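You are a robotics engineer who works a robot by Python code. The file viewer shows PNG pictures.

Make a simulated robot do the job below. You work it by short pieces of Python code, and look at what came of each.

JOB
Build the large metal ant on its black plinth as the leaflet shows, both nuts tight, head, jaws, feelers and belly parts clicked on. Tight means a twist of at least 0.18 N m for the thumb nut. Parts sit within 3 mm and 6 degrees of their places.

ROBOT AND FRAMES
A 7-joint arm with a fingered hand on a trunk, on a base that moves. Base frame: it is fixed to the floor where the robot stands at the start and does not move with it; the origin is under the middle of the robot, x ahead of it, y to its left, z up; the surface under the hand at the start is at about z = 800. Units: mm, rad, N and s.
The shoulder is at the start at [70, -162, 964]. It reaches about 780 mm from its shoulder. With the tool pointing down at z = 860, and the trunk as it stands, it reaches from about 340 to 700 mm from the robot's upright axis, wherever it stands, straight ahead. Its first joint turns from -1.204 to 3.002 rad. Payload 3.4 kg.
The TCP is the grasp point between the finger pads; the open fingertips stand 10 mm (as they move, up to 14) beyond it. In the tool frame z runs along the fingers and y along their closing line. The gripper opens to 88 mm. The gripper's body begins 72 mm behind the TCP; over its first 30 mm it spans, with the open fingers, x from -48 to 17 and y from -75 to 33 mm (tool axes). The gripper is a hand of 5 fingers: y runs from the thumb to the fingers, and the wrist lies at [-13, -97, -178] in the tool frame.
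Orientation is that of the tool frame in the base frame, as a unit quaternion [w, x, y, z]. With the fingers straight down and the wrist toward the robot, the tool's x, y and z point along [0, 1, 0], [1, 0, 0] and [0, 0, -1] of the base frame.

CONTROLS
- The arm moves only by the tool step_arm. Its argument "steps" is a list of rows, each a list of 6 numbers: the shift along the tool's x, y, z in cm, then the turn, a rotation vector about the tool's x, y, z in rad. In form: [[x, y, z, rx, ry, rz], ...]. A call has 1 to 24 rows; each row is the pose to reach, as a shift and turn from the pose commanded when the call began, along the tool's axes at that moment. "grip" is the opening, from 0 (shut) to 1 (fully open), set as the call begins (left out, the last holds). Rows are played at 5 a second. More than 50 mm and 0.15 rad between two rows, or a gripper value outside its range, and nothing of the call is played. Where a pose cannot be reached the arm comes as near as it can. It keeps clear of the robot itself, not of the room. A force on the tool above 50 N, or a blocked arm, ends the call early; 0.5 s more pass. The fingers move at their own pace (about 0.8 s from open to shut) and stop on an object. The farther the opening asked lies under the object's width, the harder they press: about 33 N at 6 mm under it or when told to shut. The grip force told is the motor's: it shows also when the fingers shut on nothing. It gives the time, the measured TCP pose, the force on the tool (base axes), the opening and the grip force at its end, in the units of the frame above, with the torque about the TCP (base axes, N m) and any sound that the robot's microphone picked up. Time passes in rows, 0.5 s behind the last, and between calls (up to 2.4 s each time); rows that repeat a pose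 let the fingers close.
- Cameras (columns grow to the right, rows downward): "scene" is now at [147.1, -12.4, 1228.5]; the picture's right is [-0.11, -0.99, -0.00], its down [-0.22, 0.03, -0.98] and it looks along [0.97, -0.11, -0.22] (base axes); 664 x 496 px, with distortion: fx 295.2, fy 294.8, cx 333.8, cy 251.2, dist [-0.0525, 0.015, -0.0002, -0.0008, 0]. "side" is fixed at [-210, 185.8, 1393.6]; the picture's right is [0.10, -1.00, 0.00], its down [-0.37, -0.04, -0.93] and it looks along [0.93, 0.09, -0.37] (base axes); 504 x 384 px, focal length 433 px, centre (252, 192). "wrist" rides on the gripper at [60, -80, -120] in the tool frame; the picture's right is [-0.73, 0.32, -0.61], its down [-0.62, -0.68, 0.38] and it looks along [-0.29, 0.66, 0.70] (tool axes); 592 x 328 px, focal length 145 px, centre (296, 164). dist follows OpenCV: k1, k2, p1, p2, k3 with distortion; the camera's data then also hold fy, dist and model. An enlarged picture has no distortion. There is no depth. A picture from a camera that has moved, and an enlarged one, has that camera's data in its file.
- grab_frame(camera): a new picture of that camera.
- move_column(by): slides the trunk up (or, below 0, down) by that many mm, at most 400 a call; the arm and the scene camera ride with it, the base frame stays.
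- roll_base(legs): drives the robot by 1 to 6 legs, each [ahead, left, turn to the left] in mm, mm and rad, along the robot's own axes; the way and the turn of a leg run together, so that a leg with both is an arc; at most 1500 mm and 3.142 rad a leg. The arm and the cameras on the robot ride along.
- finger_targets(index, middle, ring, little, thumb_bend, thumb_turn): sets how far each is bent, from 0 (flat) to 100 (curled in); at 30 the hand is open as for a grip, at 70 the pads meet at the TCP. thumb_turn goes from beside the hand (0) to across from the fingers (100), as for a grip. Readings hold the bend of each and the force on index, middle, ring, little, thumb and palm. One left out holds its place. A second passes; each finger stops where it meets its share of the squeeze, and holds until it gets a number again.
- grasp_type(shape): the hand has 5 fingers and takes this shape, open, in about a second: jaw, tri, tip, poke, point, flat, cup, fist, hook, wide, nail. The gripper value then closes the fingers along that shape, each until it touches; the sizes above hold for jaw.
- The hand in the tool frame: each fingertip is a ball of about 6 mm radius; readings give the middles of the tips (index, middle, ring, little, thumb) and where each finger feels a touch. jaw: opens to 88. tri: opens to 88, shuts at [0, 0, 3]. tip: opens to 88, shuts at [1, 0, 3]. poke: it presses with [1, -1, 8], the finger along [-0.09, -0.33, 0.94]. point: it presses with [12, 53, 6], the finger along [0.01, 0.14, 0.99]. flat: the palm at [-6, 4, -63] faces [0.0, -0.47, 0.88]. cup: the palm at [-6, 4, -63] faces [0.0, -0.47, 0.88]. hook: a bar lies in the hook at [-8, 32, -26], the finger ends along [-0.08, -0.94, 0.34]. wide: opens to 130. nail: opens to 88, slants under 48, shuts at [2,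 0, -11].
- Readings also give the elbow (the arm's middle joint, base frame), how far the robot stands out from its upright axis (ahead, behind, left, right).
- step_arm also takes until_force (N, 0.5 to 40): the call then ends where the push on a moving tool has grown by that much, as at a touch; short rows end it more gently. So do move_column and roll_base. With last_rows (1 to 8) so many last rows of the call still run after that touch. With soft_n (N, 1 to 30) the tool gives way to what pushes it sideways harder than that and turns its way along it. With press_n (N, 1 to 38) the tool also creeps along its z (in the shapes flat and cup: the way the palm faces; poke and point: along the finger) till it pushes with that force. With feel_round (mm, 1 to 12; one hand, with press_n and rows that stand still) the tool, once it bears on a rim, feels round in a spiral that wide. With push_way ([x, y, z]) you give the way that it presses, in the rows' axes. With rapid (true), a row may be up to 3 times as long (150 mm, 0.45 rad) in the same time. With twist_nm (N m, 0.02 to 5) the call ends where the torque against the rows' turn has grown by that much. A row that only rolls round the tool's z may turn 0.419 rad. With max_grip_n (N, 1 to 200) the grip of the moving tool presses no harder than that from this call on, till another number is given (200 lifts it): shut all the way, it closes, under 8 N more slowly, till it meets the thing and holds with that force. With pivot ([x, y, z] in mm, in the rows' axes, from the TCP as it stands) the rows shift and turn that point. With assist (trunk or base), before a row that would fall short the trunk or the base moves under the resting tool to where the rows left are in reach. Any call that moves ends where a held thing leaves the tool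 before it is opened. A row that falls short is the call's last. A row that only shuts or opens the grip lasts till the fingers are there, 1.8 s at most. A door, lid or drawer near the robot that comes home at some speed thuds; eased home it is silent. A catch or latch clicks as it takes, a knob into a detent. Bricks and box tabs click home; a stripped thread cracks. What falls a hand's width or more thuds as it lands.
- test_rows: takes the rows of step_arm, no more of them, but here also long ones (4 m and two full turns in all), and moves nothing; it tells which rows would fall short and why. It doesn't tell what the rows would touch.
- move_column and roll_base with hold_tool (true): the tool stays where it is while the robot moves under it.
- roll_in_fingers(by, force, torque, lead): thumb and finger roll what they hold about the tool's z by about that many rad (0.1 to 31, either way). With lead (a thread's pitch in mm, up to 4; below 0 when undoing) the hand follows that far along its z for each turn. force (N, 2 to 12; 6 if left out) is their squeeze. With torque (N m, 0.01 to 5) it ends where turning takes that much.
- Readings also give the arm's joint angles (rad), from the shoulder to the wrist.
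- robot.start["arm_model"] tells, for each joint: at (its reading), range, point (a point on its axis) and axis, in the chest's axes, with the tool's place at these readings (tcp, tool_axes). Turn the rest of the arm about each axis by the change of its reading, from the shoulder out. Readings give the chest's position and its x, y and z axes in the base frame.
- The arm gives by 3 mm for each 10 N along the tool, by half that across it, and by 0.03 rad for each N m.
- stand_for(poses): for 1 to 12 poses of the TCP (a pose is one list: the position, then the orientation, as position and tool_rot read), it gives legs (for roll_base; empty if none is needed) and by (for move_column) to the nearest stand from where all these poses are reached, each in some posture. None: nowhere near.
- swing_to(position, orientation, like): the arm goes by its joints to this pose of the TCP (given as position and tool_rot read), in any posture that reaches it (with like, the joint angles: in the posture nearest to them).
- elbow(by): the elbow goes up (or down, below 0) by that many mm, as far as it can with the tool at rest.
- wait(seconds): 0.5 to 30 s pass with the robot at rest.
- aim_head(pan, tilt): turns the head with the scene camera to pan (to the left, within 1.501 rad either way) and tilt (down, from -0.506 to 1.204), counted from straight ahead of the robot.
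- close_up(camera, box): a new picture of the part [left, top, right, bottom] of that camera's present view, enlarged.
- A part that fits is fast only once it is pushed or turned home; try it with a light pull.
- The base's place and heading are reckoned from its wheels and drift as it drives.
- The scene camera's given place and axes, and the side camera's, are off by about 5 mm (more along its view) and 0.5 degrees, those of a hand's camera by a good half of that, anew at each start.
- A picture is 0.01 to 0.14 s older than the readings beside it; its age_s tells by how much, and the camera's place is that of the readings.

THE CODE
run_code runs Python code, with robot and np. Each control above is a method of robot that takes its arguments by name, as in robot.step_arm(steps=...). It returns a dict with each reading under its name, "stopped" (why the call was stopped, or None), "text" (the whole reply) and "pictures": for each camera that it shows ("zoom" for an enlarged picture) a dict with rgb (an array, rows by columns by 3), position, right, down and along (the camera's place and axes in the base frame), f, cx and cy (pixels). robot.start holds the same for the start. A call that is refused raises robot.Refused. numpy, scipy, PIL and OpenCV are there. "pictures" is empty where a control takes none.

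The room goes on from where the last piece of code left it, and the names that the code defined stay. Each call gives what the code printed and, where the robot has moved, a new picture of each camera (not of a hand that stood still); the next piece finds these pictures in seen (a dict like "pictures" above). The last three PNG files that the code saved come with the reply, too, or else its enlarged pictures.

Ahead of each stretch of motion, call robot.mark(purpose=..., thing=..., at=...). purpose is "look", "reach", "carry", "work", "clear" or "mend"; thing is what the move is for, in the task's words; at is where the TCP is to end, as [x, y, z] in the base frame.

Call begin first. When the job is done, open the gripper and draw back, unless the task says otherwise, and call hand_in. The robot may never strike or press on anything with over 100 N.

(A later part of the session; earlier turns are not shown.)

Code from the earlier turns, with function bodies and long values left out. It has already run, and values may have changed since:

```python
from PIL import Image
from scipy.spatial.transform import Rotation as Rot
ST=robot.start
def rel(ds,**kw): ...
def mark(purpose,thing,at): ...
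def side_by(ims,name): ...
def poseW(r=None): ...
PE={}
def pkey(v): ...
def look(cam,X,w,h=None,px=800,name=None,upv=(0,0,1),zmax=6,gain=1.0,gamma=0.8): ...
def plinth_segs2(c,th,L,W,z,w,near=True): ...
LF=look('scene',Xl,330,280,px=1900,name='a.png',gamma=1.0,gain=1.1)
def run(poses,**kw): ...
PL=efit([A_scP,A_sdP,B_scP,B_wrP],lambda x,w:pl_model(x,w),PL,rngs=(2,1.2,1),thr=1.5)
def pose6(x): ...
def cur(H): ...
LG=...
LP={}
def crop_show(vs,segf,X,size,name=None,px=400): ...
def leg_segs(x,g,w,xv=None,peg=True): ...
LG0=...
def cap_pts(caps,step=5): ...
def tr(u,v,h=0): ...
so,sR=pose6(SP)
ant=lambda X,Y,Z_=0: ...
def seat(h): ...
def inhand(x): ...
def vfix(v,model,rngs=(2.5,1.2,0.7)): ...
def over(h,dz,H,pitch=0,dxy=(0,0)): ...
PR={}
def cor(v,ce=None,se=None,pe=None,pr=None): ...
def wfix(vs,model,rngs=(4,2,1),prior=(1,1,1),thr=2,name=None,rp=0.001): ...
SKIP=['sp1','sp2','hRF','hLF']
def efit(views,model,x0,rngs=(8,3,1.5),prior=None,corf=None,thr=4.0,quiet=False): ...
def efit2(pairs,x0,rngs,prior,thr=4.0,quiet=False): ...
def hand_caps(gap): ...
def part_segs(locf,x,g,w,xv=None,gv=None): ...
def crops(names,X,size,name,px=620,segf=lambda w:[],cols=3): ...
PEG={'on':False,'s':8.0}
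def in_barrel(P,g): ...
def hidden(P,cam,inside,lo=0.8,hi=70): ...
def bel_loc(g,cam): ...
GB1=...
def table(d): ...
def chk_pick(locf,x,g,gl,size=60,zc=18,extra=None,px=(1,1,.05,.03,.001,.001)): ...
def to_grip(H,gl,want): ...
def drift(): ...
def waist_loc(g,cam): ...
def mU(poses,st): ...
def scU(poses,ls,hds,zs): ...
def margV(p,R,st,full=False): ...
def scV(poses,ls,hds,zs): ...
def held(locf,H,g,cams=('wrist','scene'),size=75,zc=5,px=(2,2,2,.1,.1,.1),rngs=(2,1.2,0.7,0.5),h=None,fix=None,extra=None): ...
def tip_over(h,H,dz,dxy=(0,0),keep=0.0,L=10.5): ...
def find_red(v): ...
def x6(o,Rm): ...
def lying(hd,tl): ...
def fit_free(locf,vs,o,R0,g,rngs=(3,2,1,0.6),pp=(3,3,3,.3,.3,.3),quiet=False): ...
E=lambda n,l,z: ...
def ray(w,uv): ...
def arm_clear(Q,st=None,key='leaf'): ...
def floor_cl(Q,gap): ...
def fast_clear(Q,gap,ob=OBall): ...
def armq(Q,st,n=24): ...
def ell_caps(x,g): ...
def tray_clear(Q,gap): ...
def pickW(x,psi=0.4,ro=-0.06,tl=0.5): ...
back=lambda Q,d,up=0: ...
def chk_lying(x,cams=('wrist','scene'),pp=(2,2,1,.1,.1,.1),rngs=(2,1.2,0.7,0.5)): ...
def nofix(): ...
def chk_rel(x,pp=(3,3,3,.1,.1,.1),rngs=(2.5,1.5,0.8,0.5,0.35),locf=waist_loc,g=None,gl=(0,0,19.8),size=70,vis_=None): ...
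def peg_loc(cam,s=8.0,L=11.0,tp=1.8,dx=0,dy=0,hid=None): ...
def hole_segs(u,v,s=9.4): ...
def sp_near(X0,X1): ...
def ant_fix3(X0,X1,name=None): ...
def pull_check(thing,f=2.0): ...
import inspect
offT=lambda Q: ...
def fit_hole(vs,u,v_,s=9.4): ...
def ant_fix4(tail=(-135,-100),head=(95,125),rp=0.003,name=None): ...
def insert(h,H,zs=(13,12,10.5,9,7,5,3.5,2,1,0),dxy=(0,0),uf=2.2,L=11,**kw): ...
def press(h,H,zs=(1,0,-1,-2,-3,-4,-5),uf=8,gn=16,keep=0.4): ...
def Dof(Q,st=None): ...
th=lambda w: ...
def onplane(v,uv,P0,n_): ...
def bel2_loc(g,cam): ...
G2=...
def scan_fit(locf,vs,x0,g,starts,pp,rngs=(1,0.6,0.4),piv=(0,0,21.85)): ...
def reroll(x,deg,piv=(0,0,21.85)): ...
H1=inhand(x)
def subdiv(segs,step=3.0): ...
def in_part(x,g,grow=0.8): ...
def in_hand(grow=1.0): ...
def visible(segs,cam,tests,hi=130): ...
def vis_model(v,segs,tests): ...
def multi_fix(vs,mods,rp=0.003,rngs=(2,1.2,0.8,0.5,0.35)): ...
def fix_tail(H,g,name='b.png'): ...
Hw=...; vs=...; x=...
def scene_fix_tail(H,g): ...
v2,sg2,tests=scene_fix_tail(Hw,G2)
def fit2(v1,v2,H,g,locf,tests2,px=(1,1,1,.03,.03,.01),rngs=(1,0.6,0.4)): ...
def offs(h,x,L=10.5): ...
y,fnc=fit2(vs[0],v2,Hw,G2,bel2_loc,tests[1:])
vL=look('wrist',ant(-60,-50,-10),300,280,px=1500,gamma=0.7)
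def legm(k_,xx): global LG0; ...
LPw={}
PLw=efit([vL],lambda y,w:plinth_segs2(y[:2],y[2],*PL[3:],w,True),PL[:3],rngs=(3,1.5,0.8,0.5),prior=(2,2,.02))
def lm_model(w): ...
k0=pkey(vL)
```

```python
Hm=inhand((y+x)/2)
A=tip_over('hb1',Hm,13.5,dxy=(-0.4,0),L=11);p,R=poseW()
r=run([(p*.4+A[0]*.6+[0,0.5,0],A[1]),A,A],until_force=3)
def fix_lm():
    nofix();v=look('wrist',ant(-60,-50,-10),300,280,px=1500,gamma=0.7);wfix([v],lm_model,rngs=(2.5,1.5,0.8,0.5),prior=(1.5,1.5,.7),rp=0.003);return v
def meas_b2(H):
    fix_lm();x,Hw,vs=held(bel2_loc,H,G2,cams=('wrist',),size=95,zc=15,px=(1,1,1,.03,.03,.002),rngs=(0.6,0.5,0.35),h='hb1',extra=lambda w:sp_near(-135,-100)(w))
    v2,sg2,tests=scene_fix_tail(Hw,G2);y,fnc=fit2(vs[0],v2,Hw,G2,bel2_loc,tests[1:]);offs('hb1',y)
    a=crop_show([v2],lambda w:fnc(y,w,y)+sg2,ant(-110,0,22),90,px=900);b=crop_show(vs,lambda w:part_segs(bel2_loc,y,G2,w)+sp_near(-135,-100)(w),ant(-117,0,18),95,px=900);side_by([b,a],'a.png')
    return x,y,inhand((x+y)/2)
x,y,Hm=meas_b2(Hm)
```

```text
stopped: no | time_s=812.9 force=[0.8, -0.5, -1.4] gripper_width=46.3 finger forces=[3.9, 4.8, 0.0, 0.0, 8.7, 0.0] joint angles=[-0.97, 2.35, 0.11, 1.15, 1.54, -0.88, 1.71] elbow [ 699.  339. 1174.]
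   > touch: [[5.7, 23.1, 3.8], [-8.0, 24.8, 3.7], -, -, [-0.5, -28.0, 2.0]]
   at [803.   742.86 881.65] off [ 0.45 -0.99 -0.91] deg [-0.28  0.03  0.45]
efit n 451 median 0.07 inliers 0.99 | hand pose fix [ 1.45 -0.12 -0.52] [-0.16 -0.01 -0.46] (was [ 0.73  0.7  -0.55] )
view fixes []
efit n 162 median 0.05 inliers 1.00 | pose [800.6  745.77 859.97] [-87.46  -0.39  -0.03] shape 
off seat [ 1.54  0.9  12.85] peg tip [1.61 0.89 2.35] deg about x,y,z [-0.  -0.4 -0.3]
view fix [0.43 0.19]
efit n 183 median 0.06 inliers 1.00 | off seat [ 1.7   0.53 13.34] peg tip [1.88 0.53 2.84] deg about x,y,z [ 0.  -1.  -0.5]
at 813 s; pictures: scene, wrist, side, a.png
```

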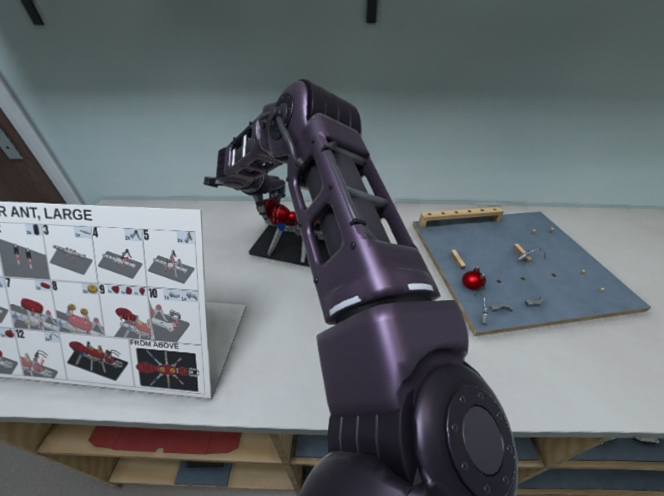

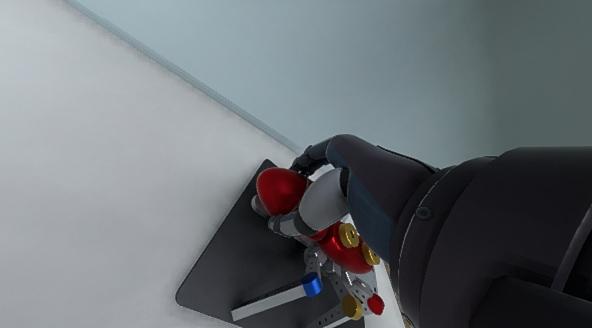

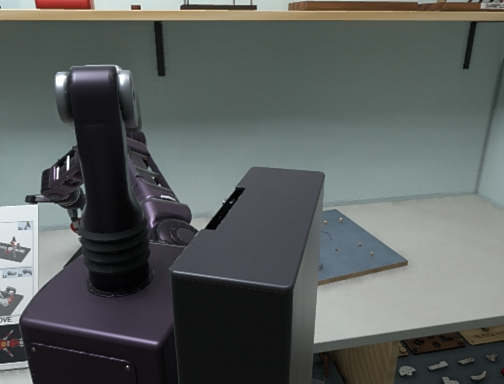

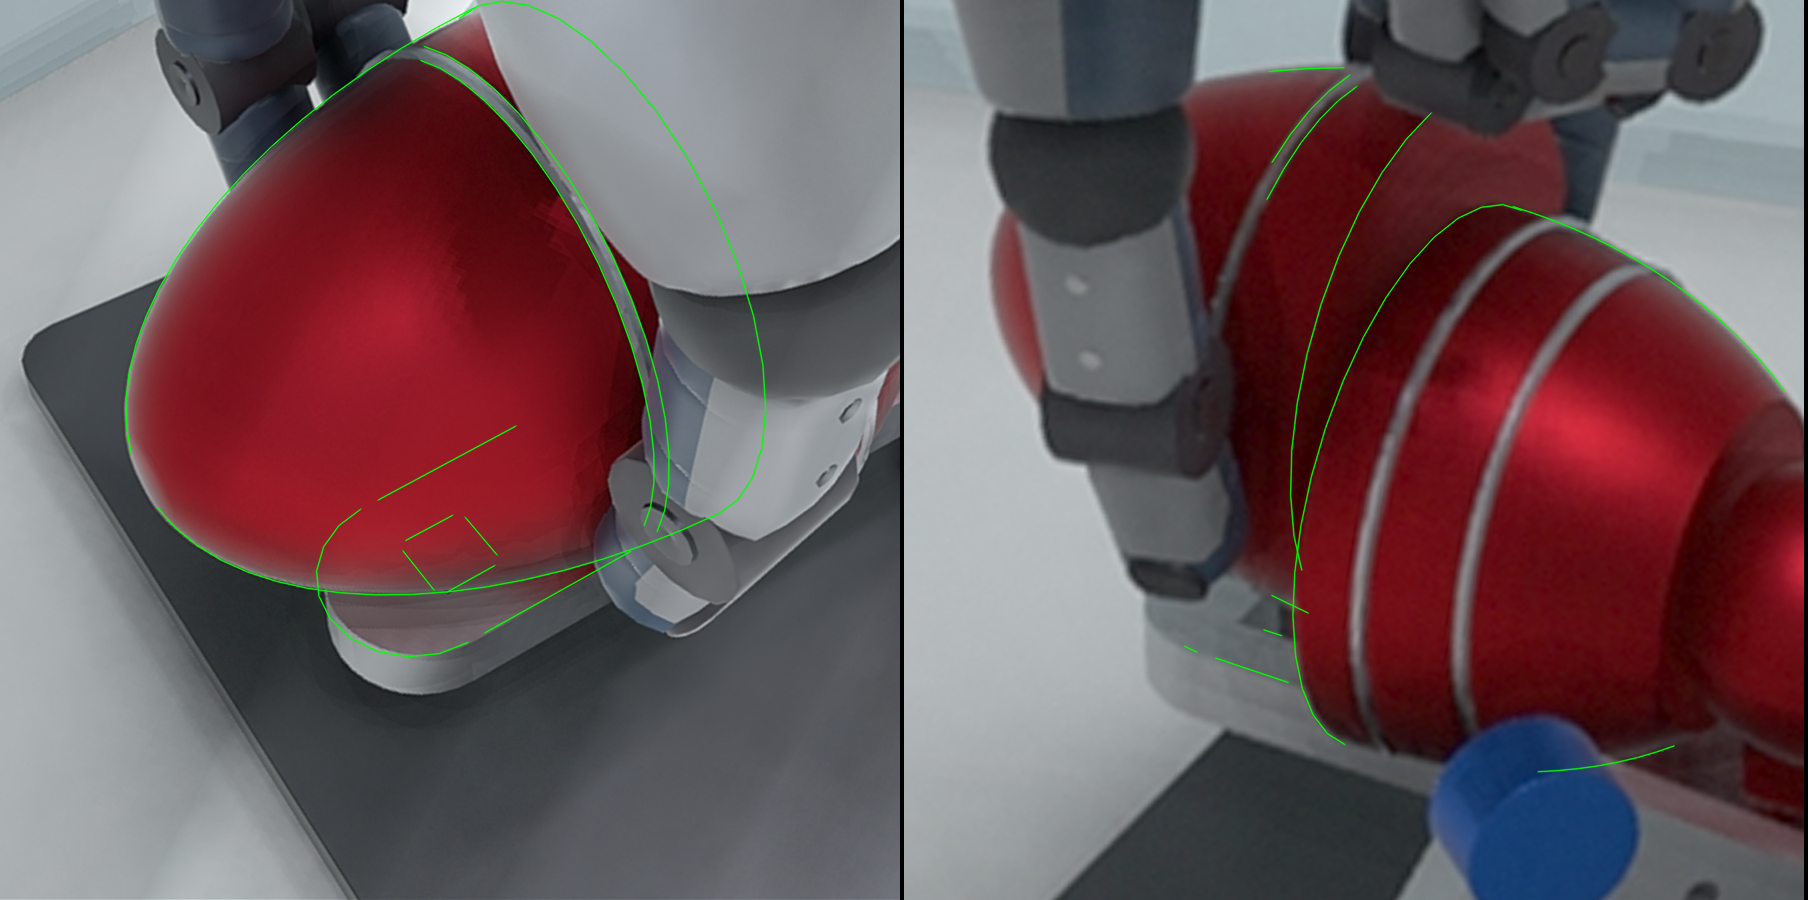

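```python
tests=fix_tail(Hm,G2)
x,Hw,vs=held(bel2_loc,Hm,G2,cams=('wrist',),size=95,zc=15,px=(1,1,1,.03,.03,.002),rngs=(0.6,0.5,0.35),h='hb1',extra=lambda w:sp_near(-135,-100)(w))
print(np.round(Hw[0],2),np.round(H1[0],2),np.degrees(Rot.from_matrix(H1[1].T@Hw[1]).as_rotvec()))
```

```text
efit n 103 median 0.04 inliers 1.00 | hand pose fix [1.31 0.8  0.26] [-0.07  0.01 -0.47] (was [ 0.73  0.7  -0.55] )
view fixes []
efit n 156 median 0.05 inliers 1.00 | pose [800.35 746.66 860.87] [-87.48  -0.48  -0.03] shape 
off seat [ 0.64  0.69 13.75] peg tip [0.73 0.69 3.25] deg about x,y,z [-0.  -0.5 -0.3]
[ 4.44 -5.86 20.88] [ 5.1  -6.01 21.03] [-0.08 -1.4  -0.02]
at 813 s; pictures: b.png, a.png
```

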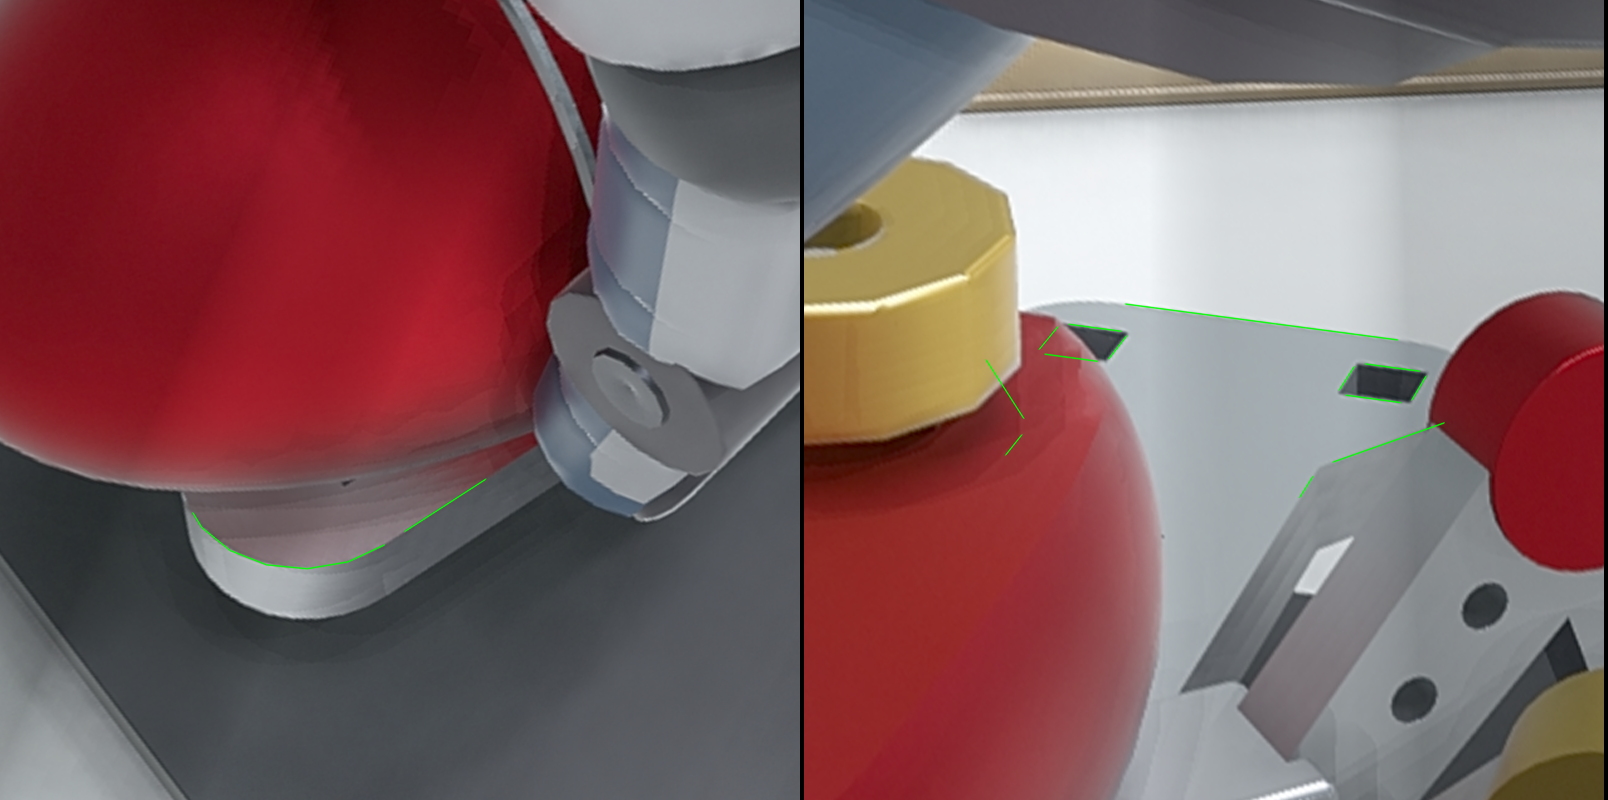

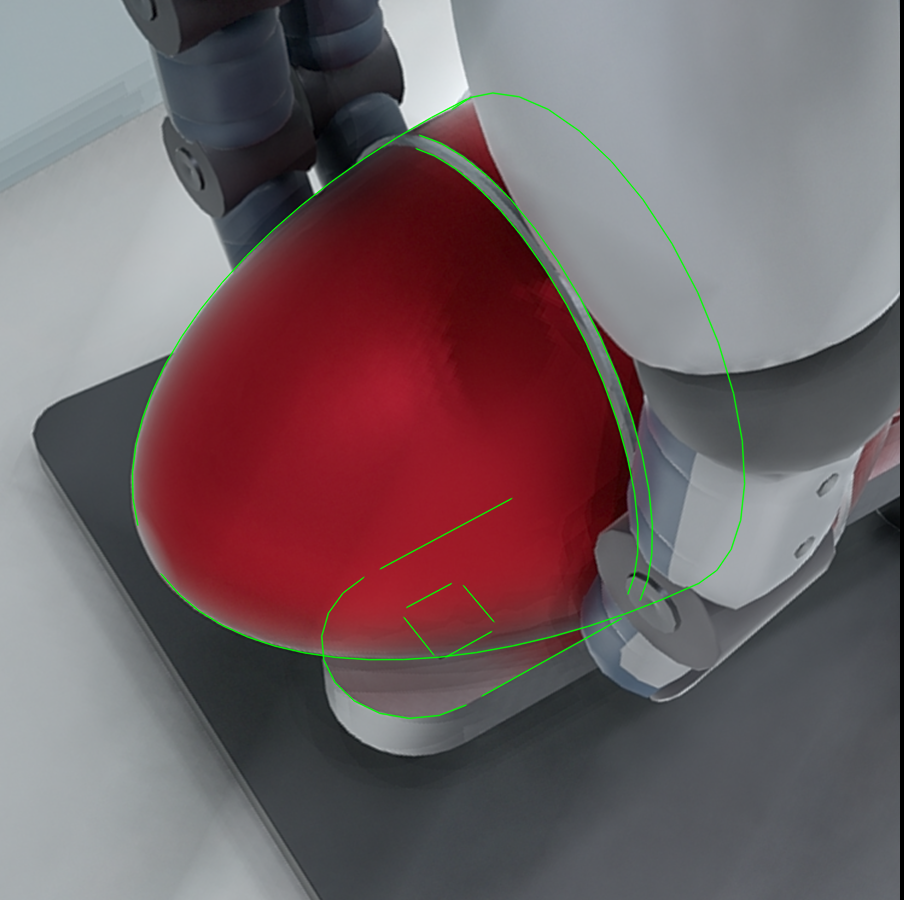

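```python
v2,sg2,tests=scene_fix_tail(Hw,G2);y,fnc=fit2(vs[0],v2,Hw,G2,bel2_loc,tests[1:]);offs('hb1',y)
ys=efit2([(v2,fnc)],x,(1.2,0.7,0.4),(2,.3,.3,.003,.003,.002));ys2=efit2([(v2,fnc)],x,(1.2,0.7,0.4),(.05,2,2,.003,.003,.002));offs('hb1',ys);offs('hb1',ys2)
crop_show([v2],lambda w:fnc(ys2,w,ys2)+sg2,ant(-105,0,25),75,'a.png',px=1100)
```

```text
view fix [0.45 0.24]
efit n 196 median 0.07 inliers 1.00 | off seat [ 0.49  1.02 13.29] peg tip [0.48 0.98 2.79] deg about x,y,z [-0.2  0.1  0. ]
efit n 30 median 0.05 inliers 1.00 | efit n 31 median 0.05 inliers 1.00 | off seat [ 1.09  0.72 13.38] peg tip [1.17 0.71 2.88] deg about x,y,z [-0.  -0.4 -0.2]
off seat [ 1.28  0.66 13.45] peg tip [1.37 0.65 2.95] deg about x,y,z [-0.  -0.5 -0.2]
at 813 s; pictures: a.png
```

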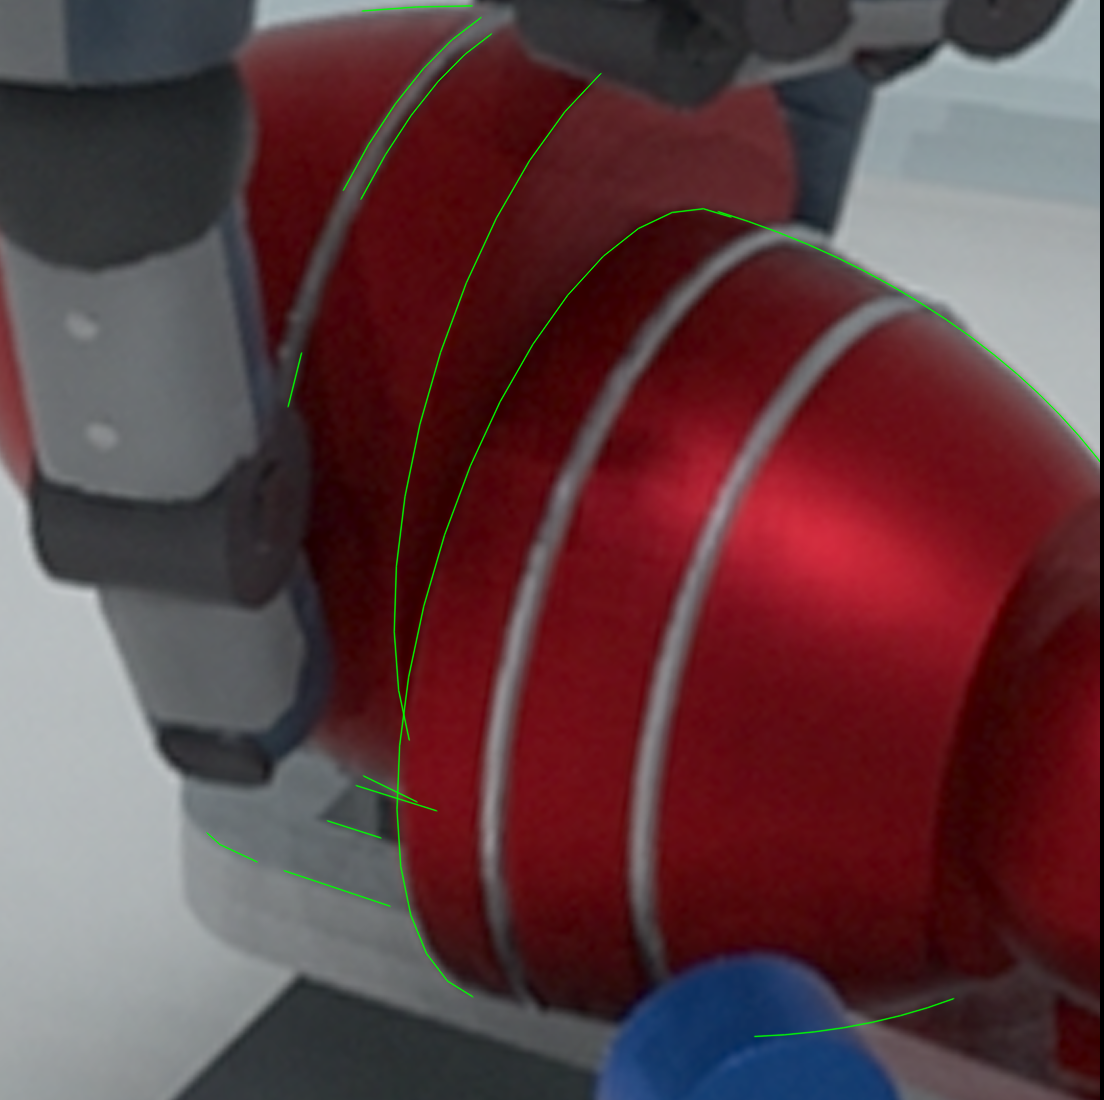

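```python
Hm=inhand(ys)
r=insert('hb1',Hm,zs=(13.2,12.5,11.5,10,8.5,7,5,3.5,2,1,0),dxy=(0,0),uf=2.5)
tests=fix_tail(Hm,G2)
x,Hw,vs=held(bel2_loc,Hw,G2,cams=('wrist',),size=95,zc=15,px=(1,1,1,.03,.03,.002),rngs=(0.6,0.5,0.35),h='hb1',extra=lambda w:sp_near(-135,-100)(w))
```

```text
stopped: no | time_s=815.4 force=[0.0, 0.5, 1.9] gripper_width=42.5 finger forces=[4.0, 5.5, 0.0, 0.1, 9.1, 0.0] joint angles=[-1.0, 2.35, 0.11, 1.16, 1.52, -0.86, 1.76] elbow [ 702.  342. 1165.]
   > touch: [[7.8, 22.1, 3.5], [-8.2, 25.0, 3.3], -, -, [-0.8, -28.4, 1.6]]
   at [802.07 744.87 869.71] off [-0.74  0.97  0.64] deg [ 0.31 -0.26  0.22]
efit n 57 median 0.03 inliers 1.00 | hand pose fix [ 0.24 -2.1  -0.14] [-0.09 -0.04 -0.08] (was [ 0.07 -1.16 -0.49] )
view fixes []
efit n 143 median 0.05 inliers 1.00 | pose [799.62 747.29 848.53] [-87.13   0.27   0.32] shape 
off seat [-0.03 -0.    1.4 ] peg tip [-0.08  0.05 -9.1 ] deg about x,y,z [0.3 0.3 0.1]
at 815 s; pictures: scene, wrist, side, b.png, a.png
```

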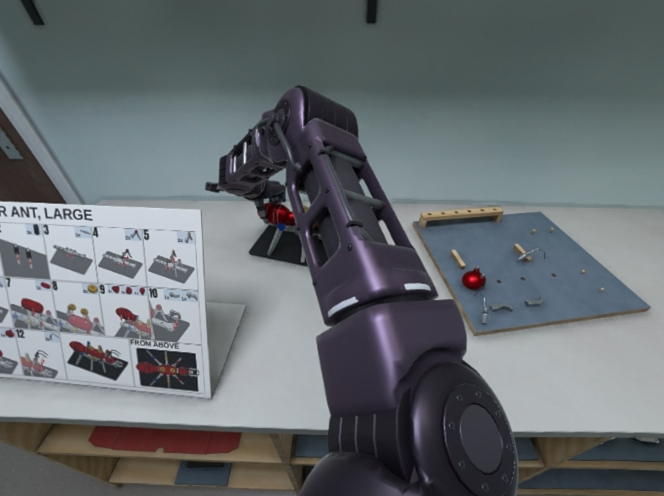

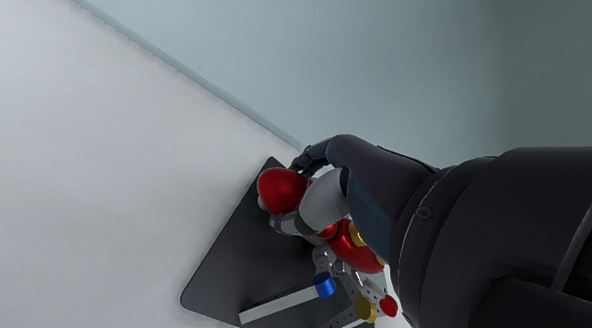

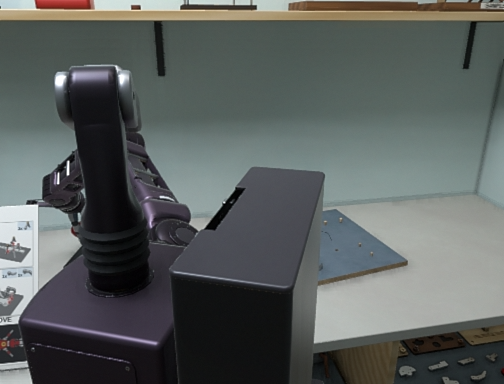

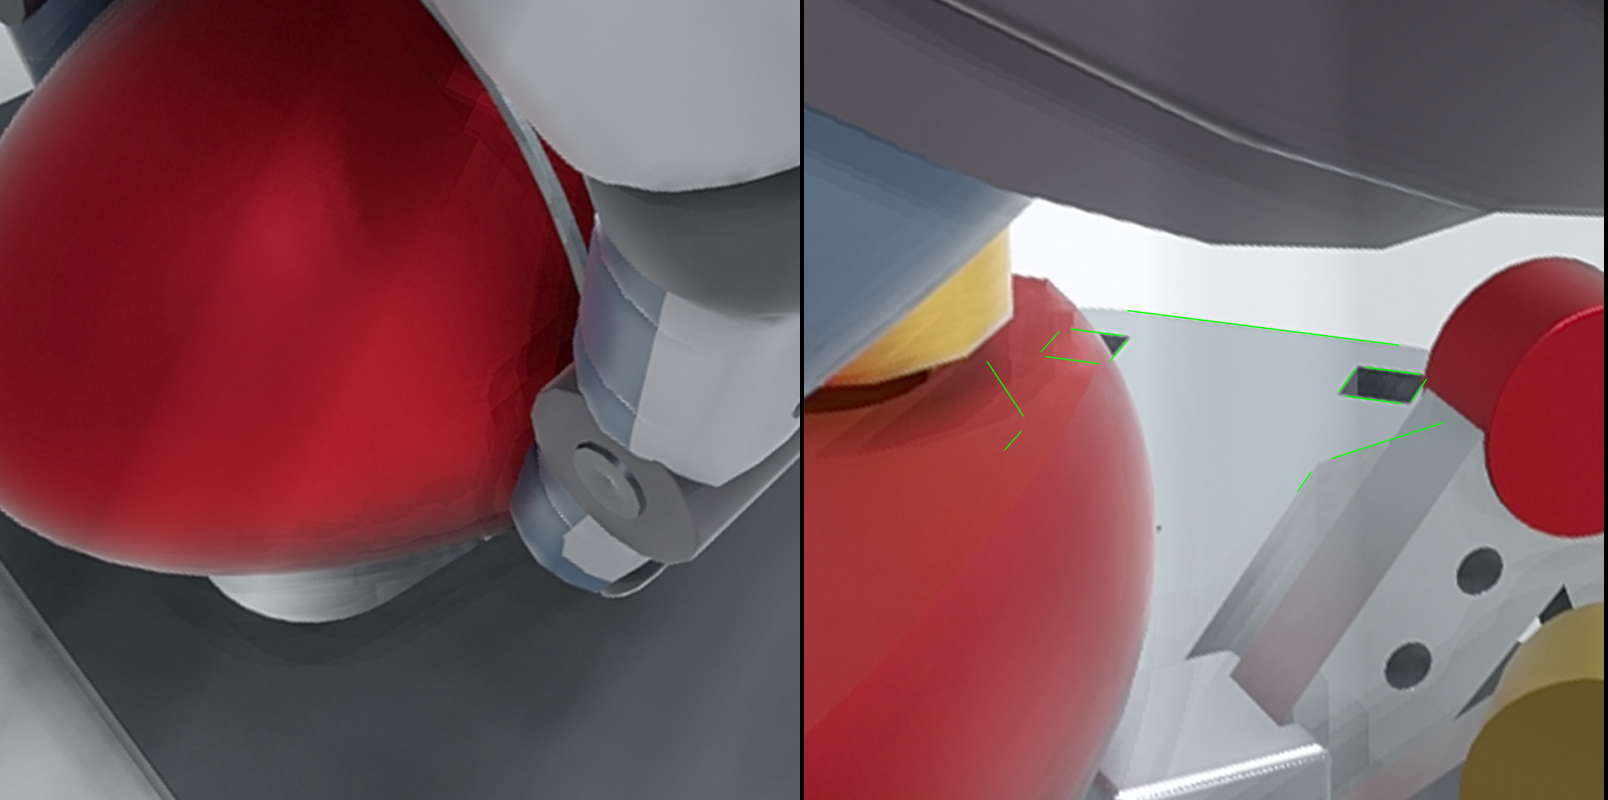

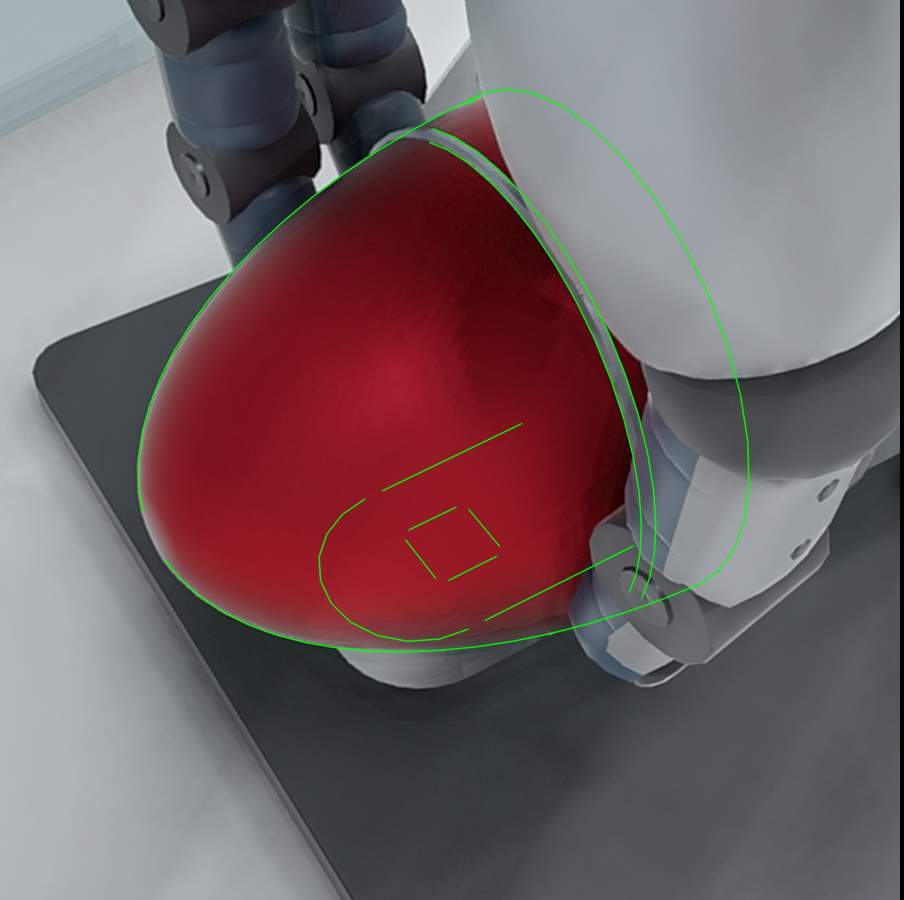

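```python
mark('work','pointed belly part: press home',over('hb1',0,Hw)[0])
r=rel([[0,0,-z] for z in (0.5,1.5,2.5,3.5,4.5,5.5,6.5)],until_force=7.5,grip=0,max_grip_n=16)
fix_lm()
x,Hw,vs=held(bel2_loc,Hw,G2,cams=('wrist',),size=95,zc=15,px=(1,1,1,.03,.03,.002),rngs=(1,0.6,0.5,0.35),h='hb1',extra=lambda w:sp_near(-135,-100)(w))
```

```text
stopped: stopped in row 7: the force on the tool  | time_s=817.2 force=[-0.7, -0.9, 2.3] gripper_width=39.1 finger forces=[7.5, 8.3, 0.0, 0.0, 16.0, 0.0] joint angles=[-1.01, 2.35, 0.11, 1.15, 1.52, -0.86, 1.76] elbow [ 702.  341. 1163.]
   > touch: [[7.1, 21.0, 2.5], [-7.5, 23.7, 2.4], -, -, [0.4, -28.9, 2.0]]
   > heard: snap
   at [803.18 744.49 869.21]
efit n 439 median 0.07 inliers 0.98 | hand pose fix [-0.21 -1.46 -0.25] [-0.05  0.01 -0.36] (was [-0.54 -0.38  0.41] )
view fixes []
efit n 139 median 0.05 inliers 1.00 | pose [799.89 746.4  847.19] [-87.33  -0.14   0.54] shape 
off seat [0.87 0.22 0.06] peg tip [  0.9    0.32 -10.43] deg about x,y,z [ 0.5 -0.1 -0.1]
at 817 s; pictures: scene, wrist, side, a.png
```

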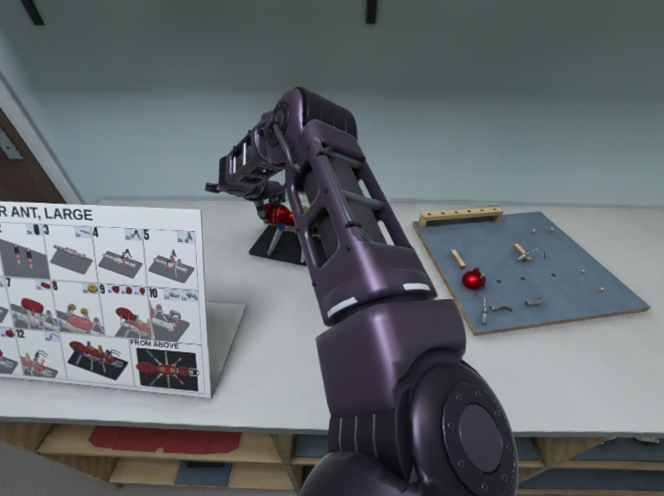

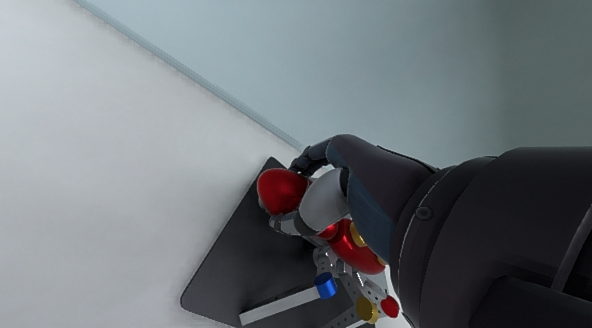

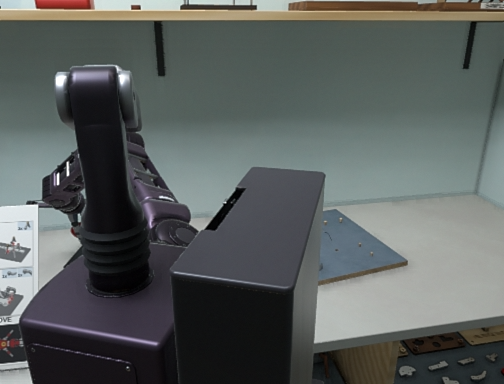

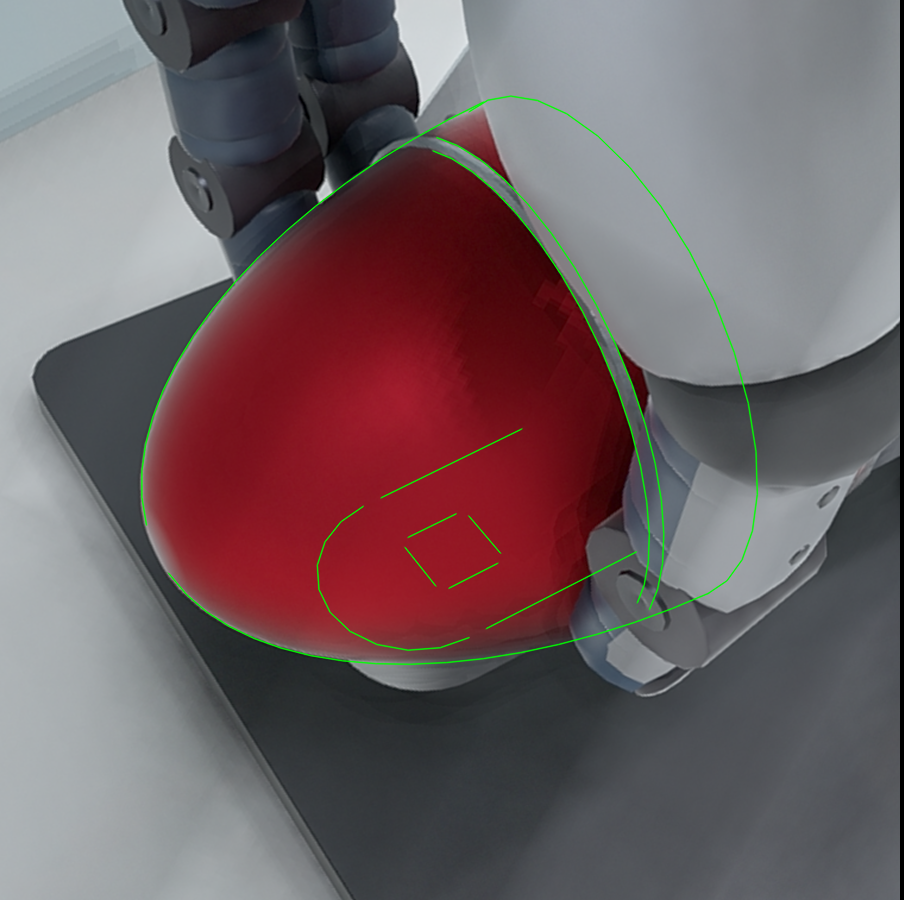

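```python
mark('work','pointed belly part: light pull',poseW()[0]);z0=ST['position'][2]
r=rel([[0,0,z] for z in (0.7,1.4,2.0,2.5,2.5)],until_force=4.5);print('hand rose',r['position'][2]-z0)
fix_lm();x,Hw,vs=held(bel2_loc,Hw,G2,cams=('wrist',),size=95,zc=15,px=(1,1,1,.03,.03,.002),rngs=(1,0.6,0.5,0.35),h='hb1',extra=lambda w:[])
SKIP.append('hb1')
crops(['W_jaws','U_jaws','V_jaws','Ws_all'],tr(73,43,6),60,'a.png',px=470,cols=4)
crops(['W_jaws','U_jaws','V_jaws','X_jaw2'],tr(153,47,6),60,'b.png',px=470,cols=4)
print(type(LF),LF['rgb'].shape if isinstance(LF,dict) else '')
Image.fromarray(LF['rgb']).save('c.png')
```

```text
stopped: no | time_s=818.3 force=[-1.5, -1.1, -2.1] gripper_width=38.6 finger forces=[6.7, 7.5, 0.0, 0.1, 16.6, 0.0] joint angles=[-1.01, 2.35, 0.11, 1.15, 1.51, -0.86, 1.76] elbow [ 703.  343. 1164.]
   > touch: [[7.1, 21.4, 2.9], [-8.6, 23.4, 3.8], -, -, [-0.1, -29.7, 2.2]]
   at [803.35 744.62 869.67]
hand rose 0.5
efit n 399 median 0.06 inliers 0.96 | hand pose fix [-0.72 -0.4   0.75] [ 0.09  0.02 -0.25] (was [-0.57 -0.36  0.37] )
view fixes []
efit n 143 median 0.05 inliers 1.00 | pose [799.56 747.6  848.05] [-87.11   0.06   0.49] shape 
off seat [-0.34 -0.05  0.93] peg tip [-0.35  0.04 -9.57] deg about x,y,z [0.5 0.1 0.1]
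<class 'dict'> (1612, 1900, 3)
at 818 s; pictures: scene, wrist, side, a.png, b.png, c.png
```

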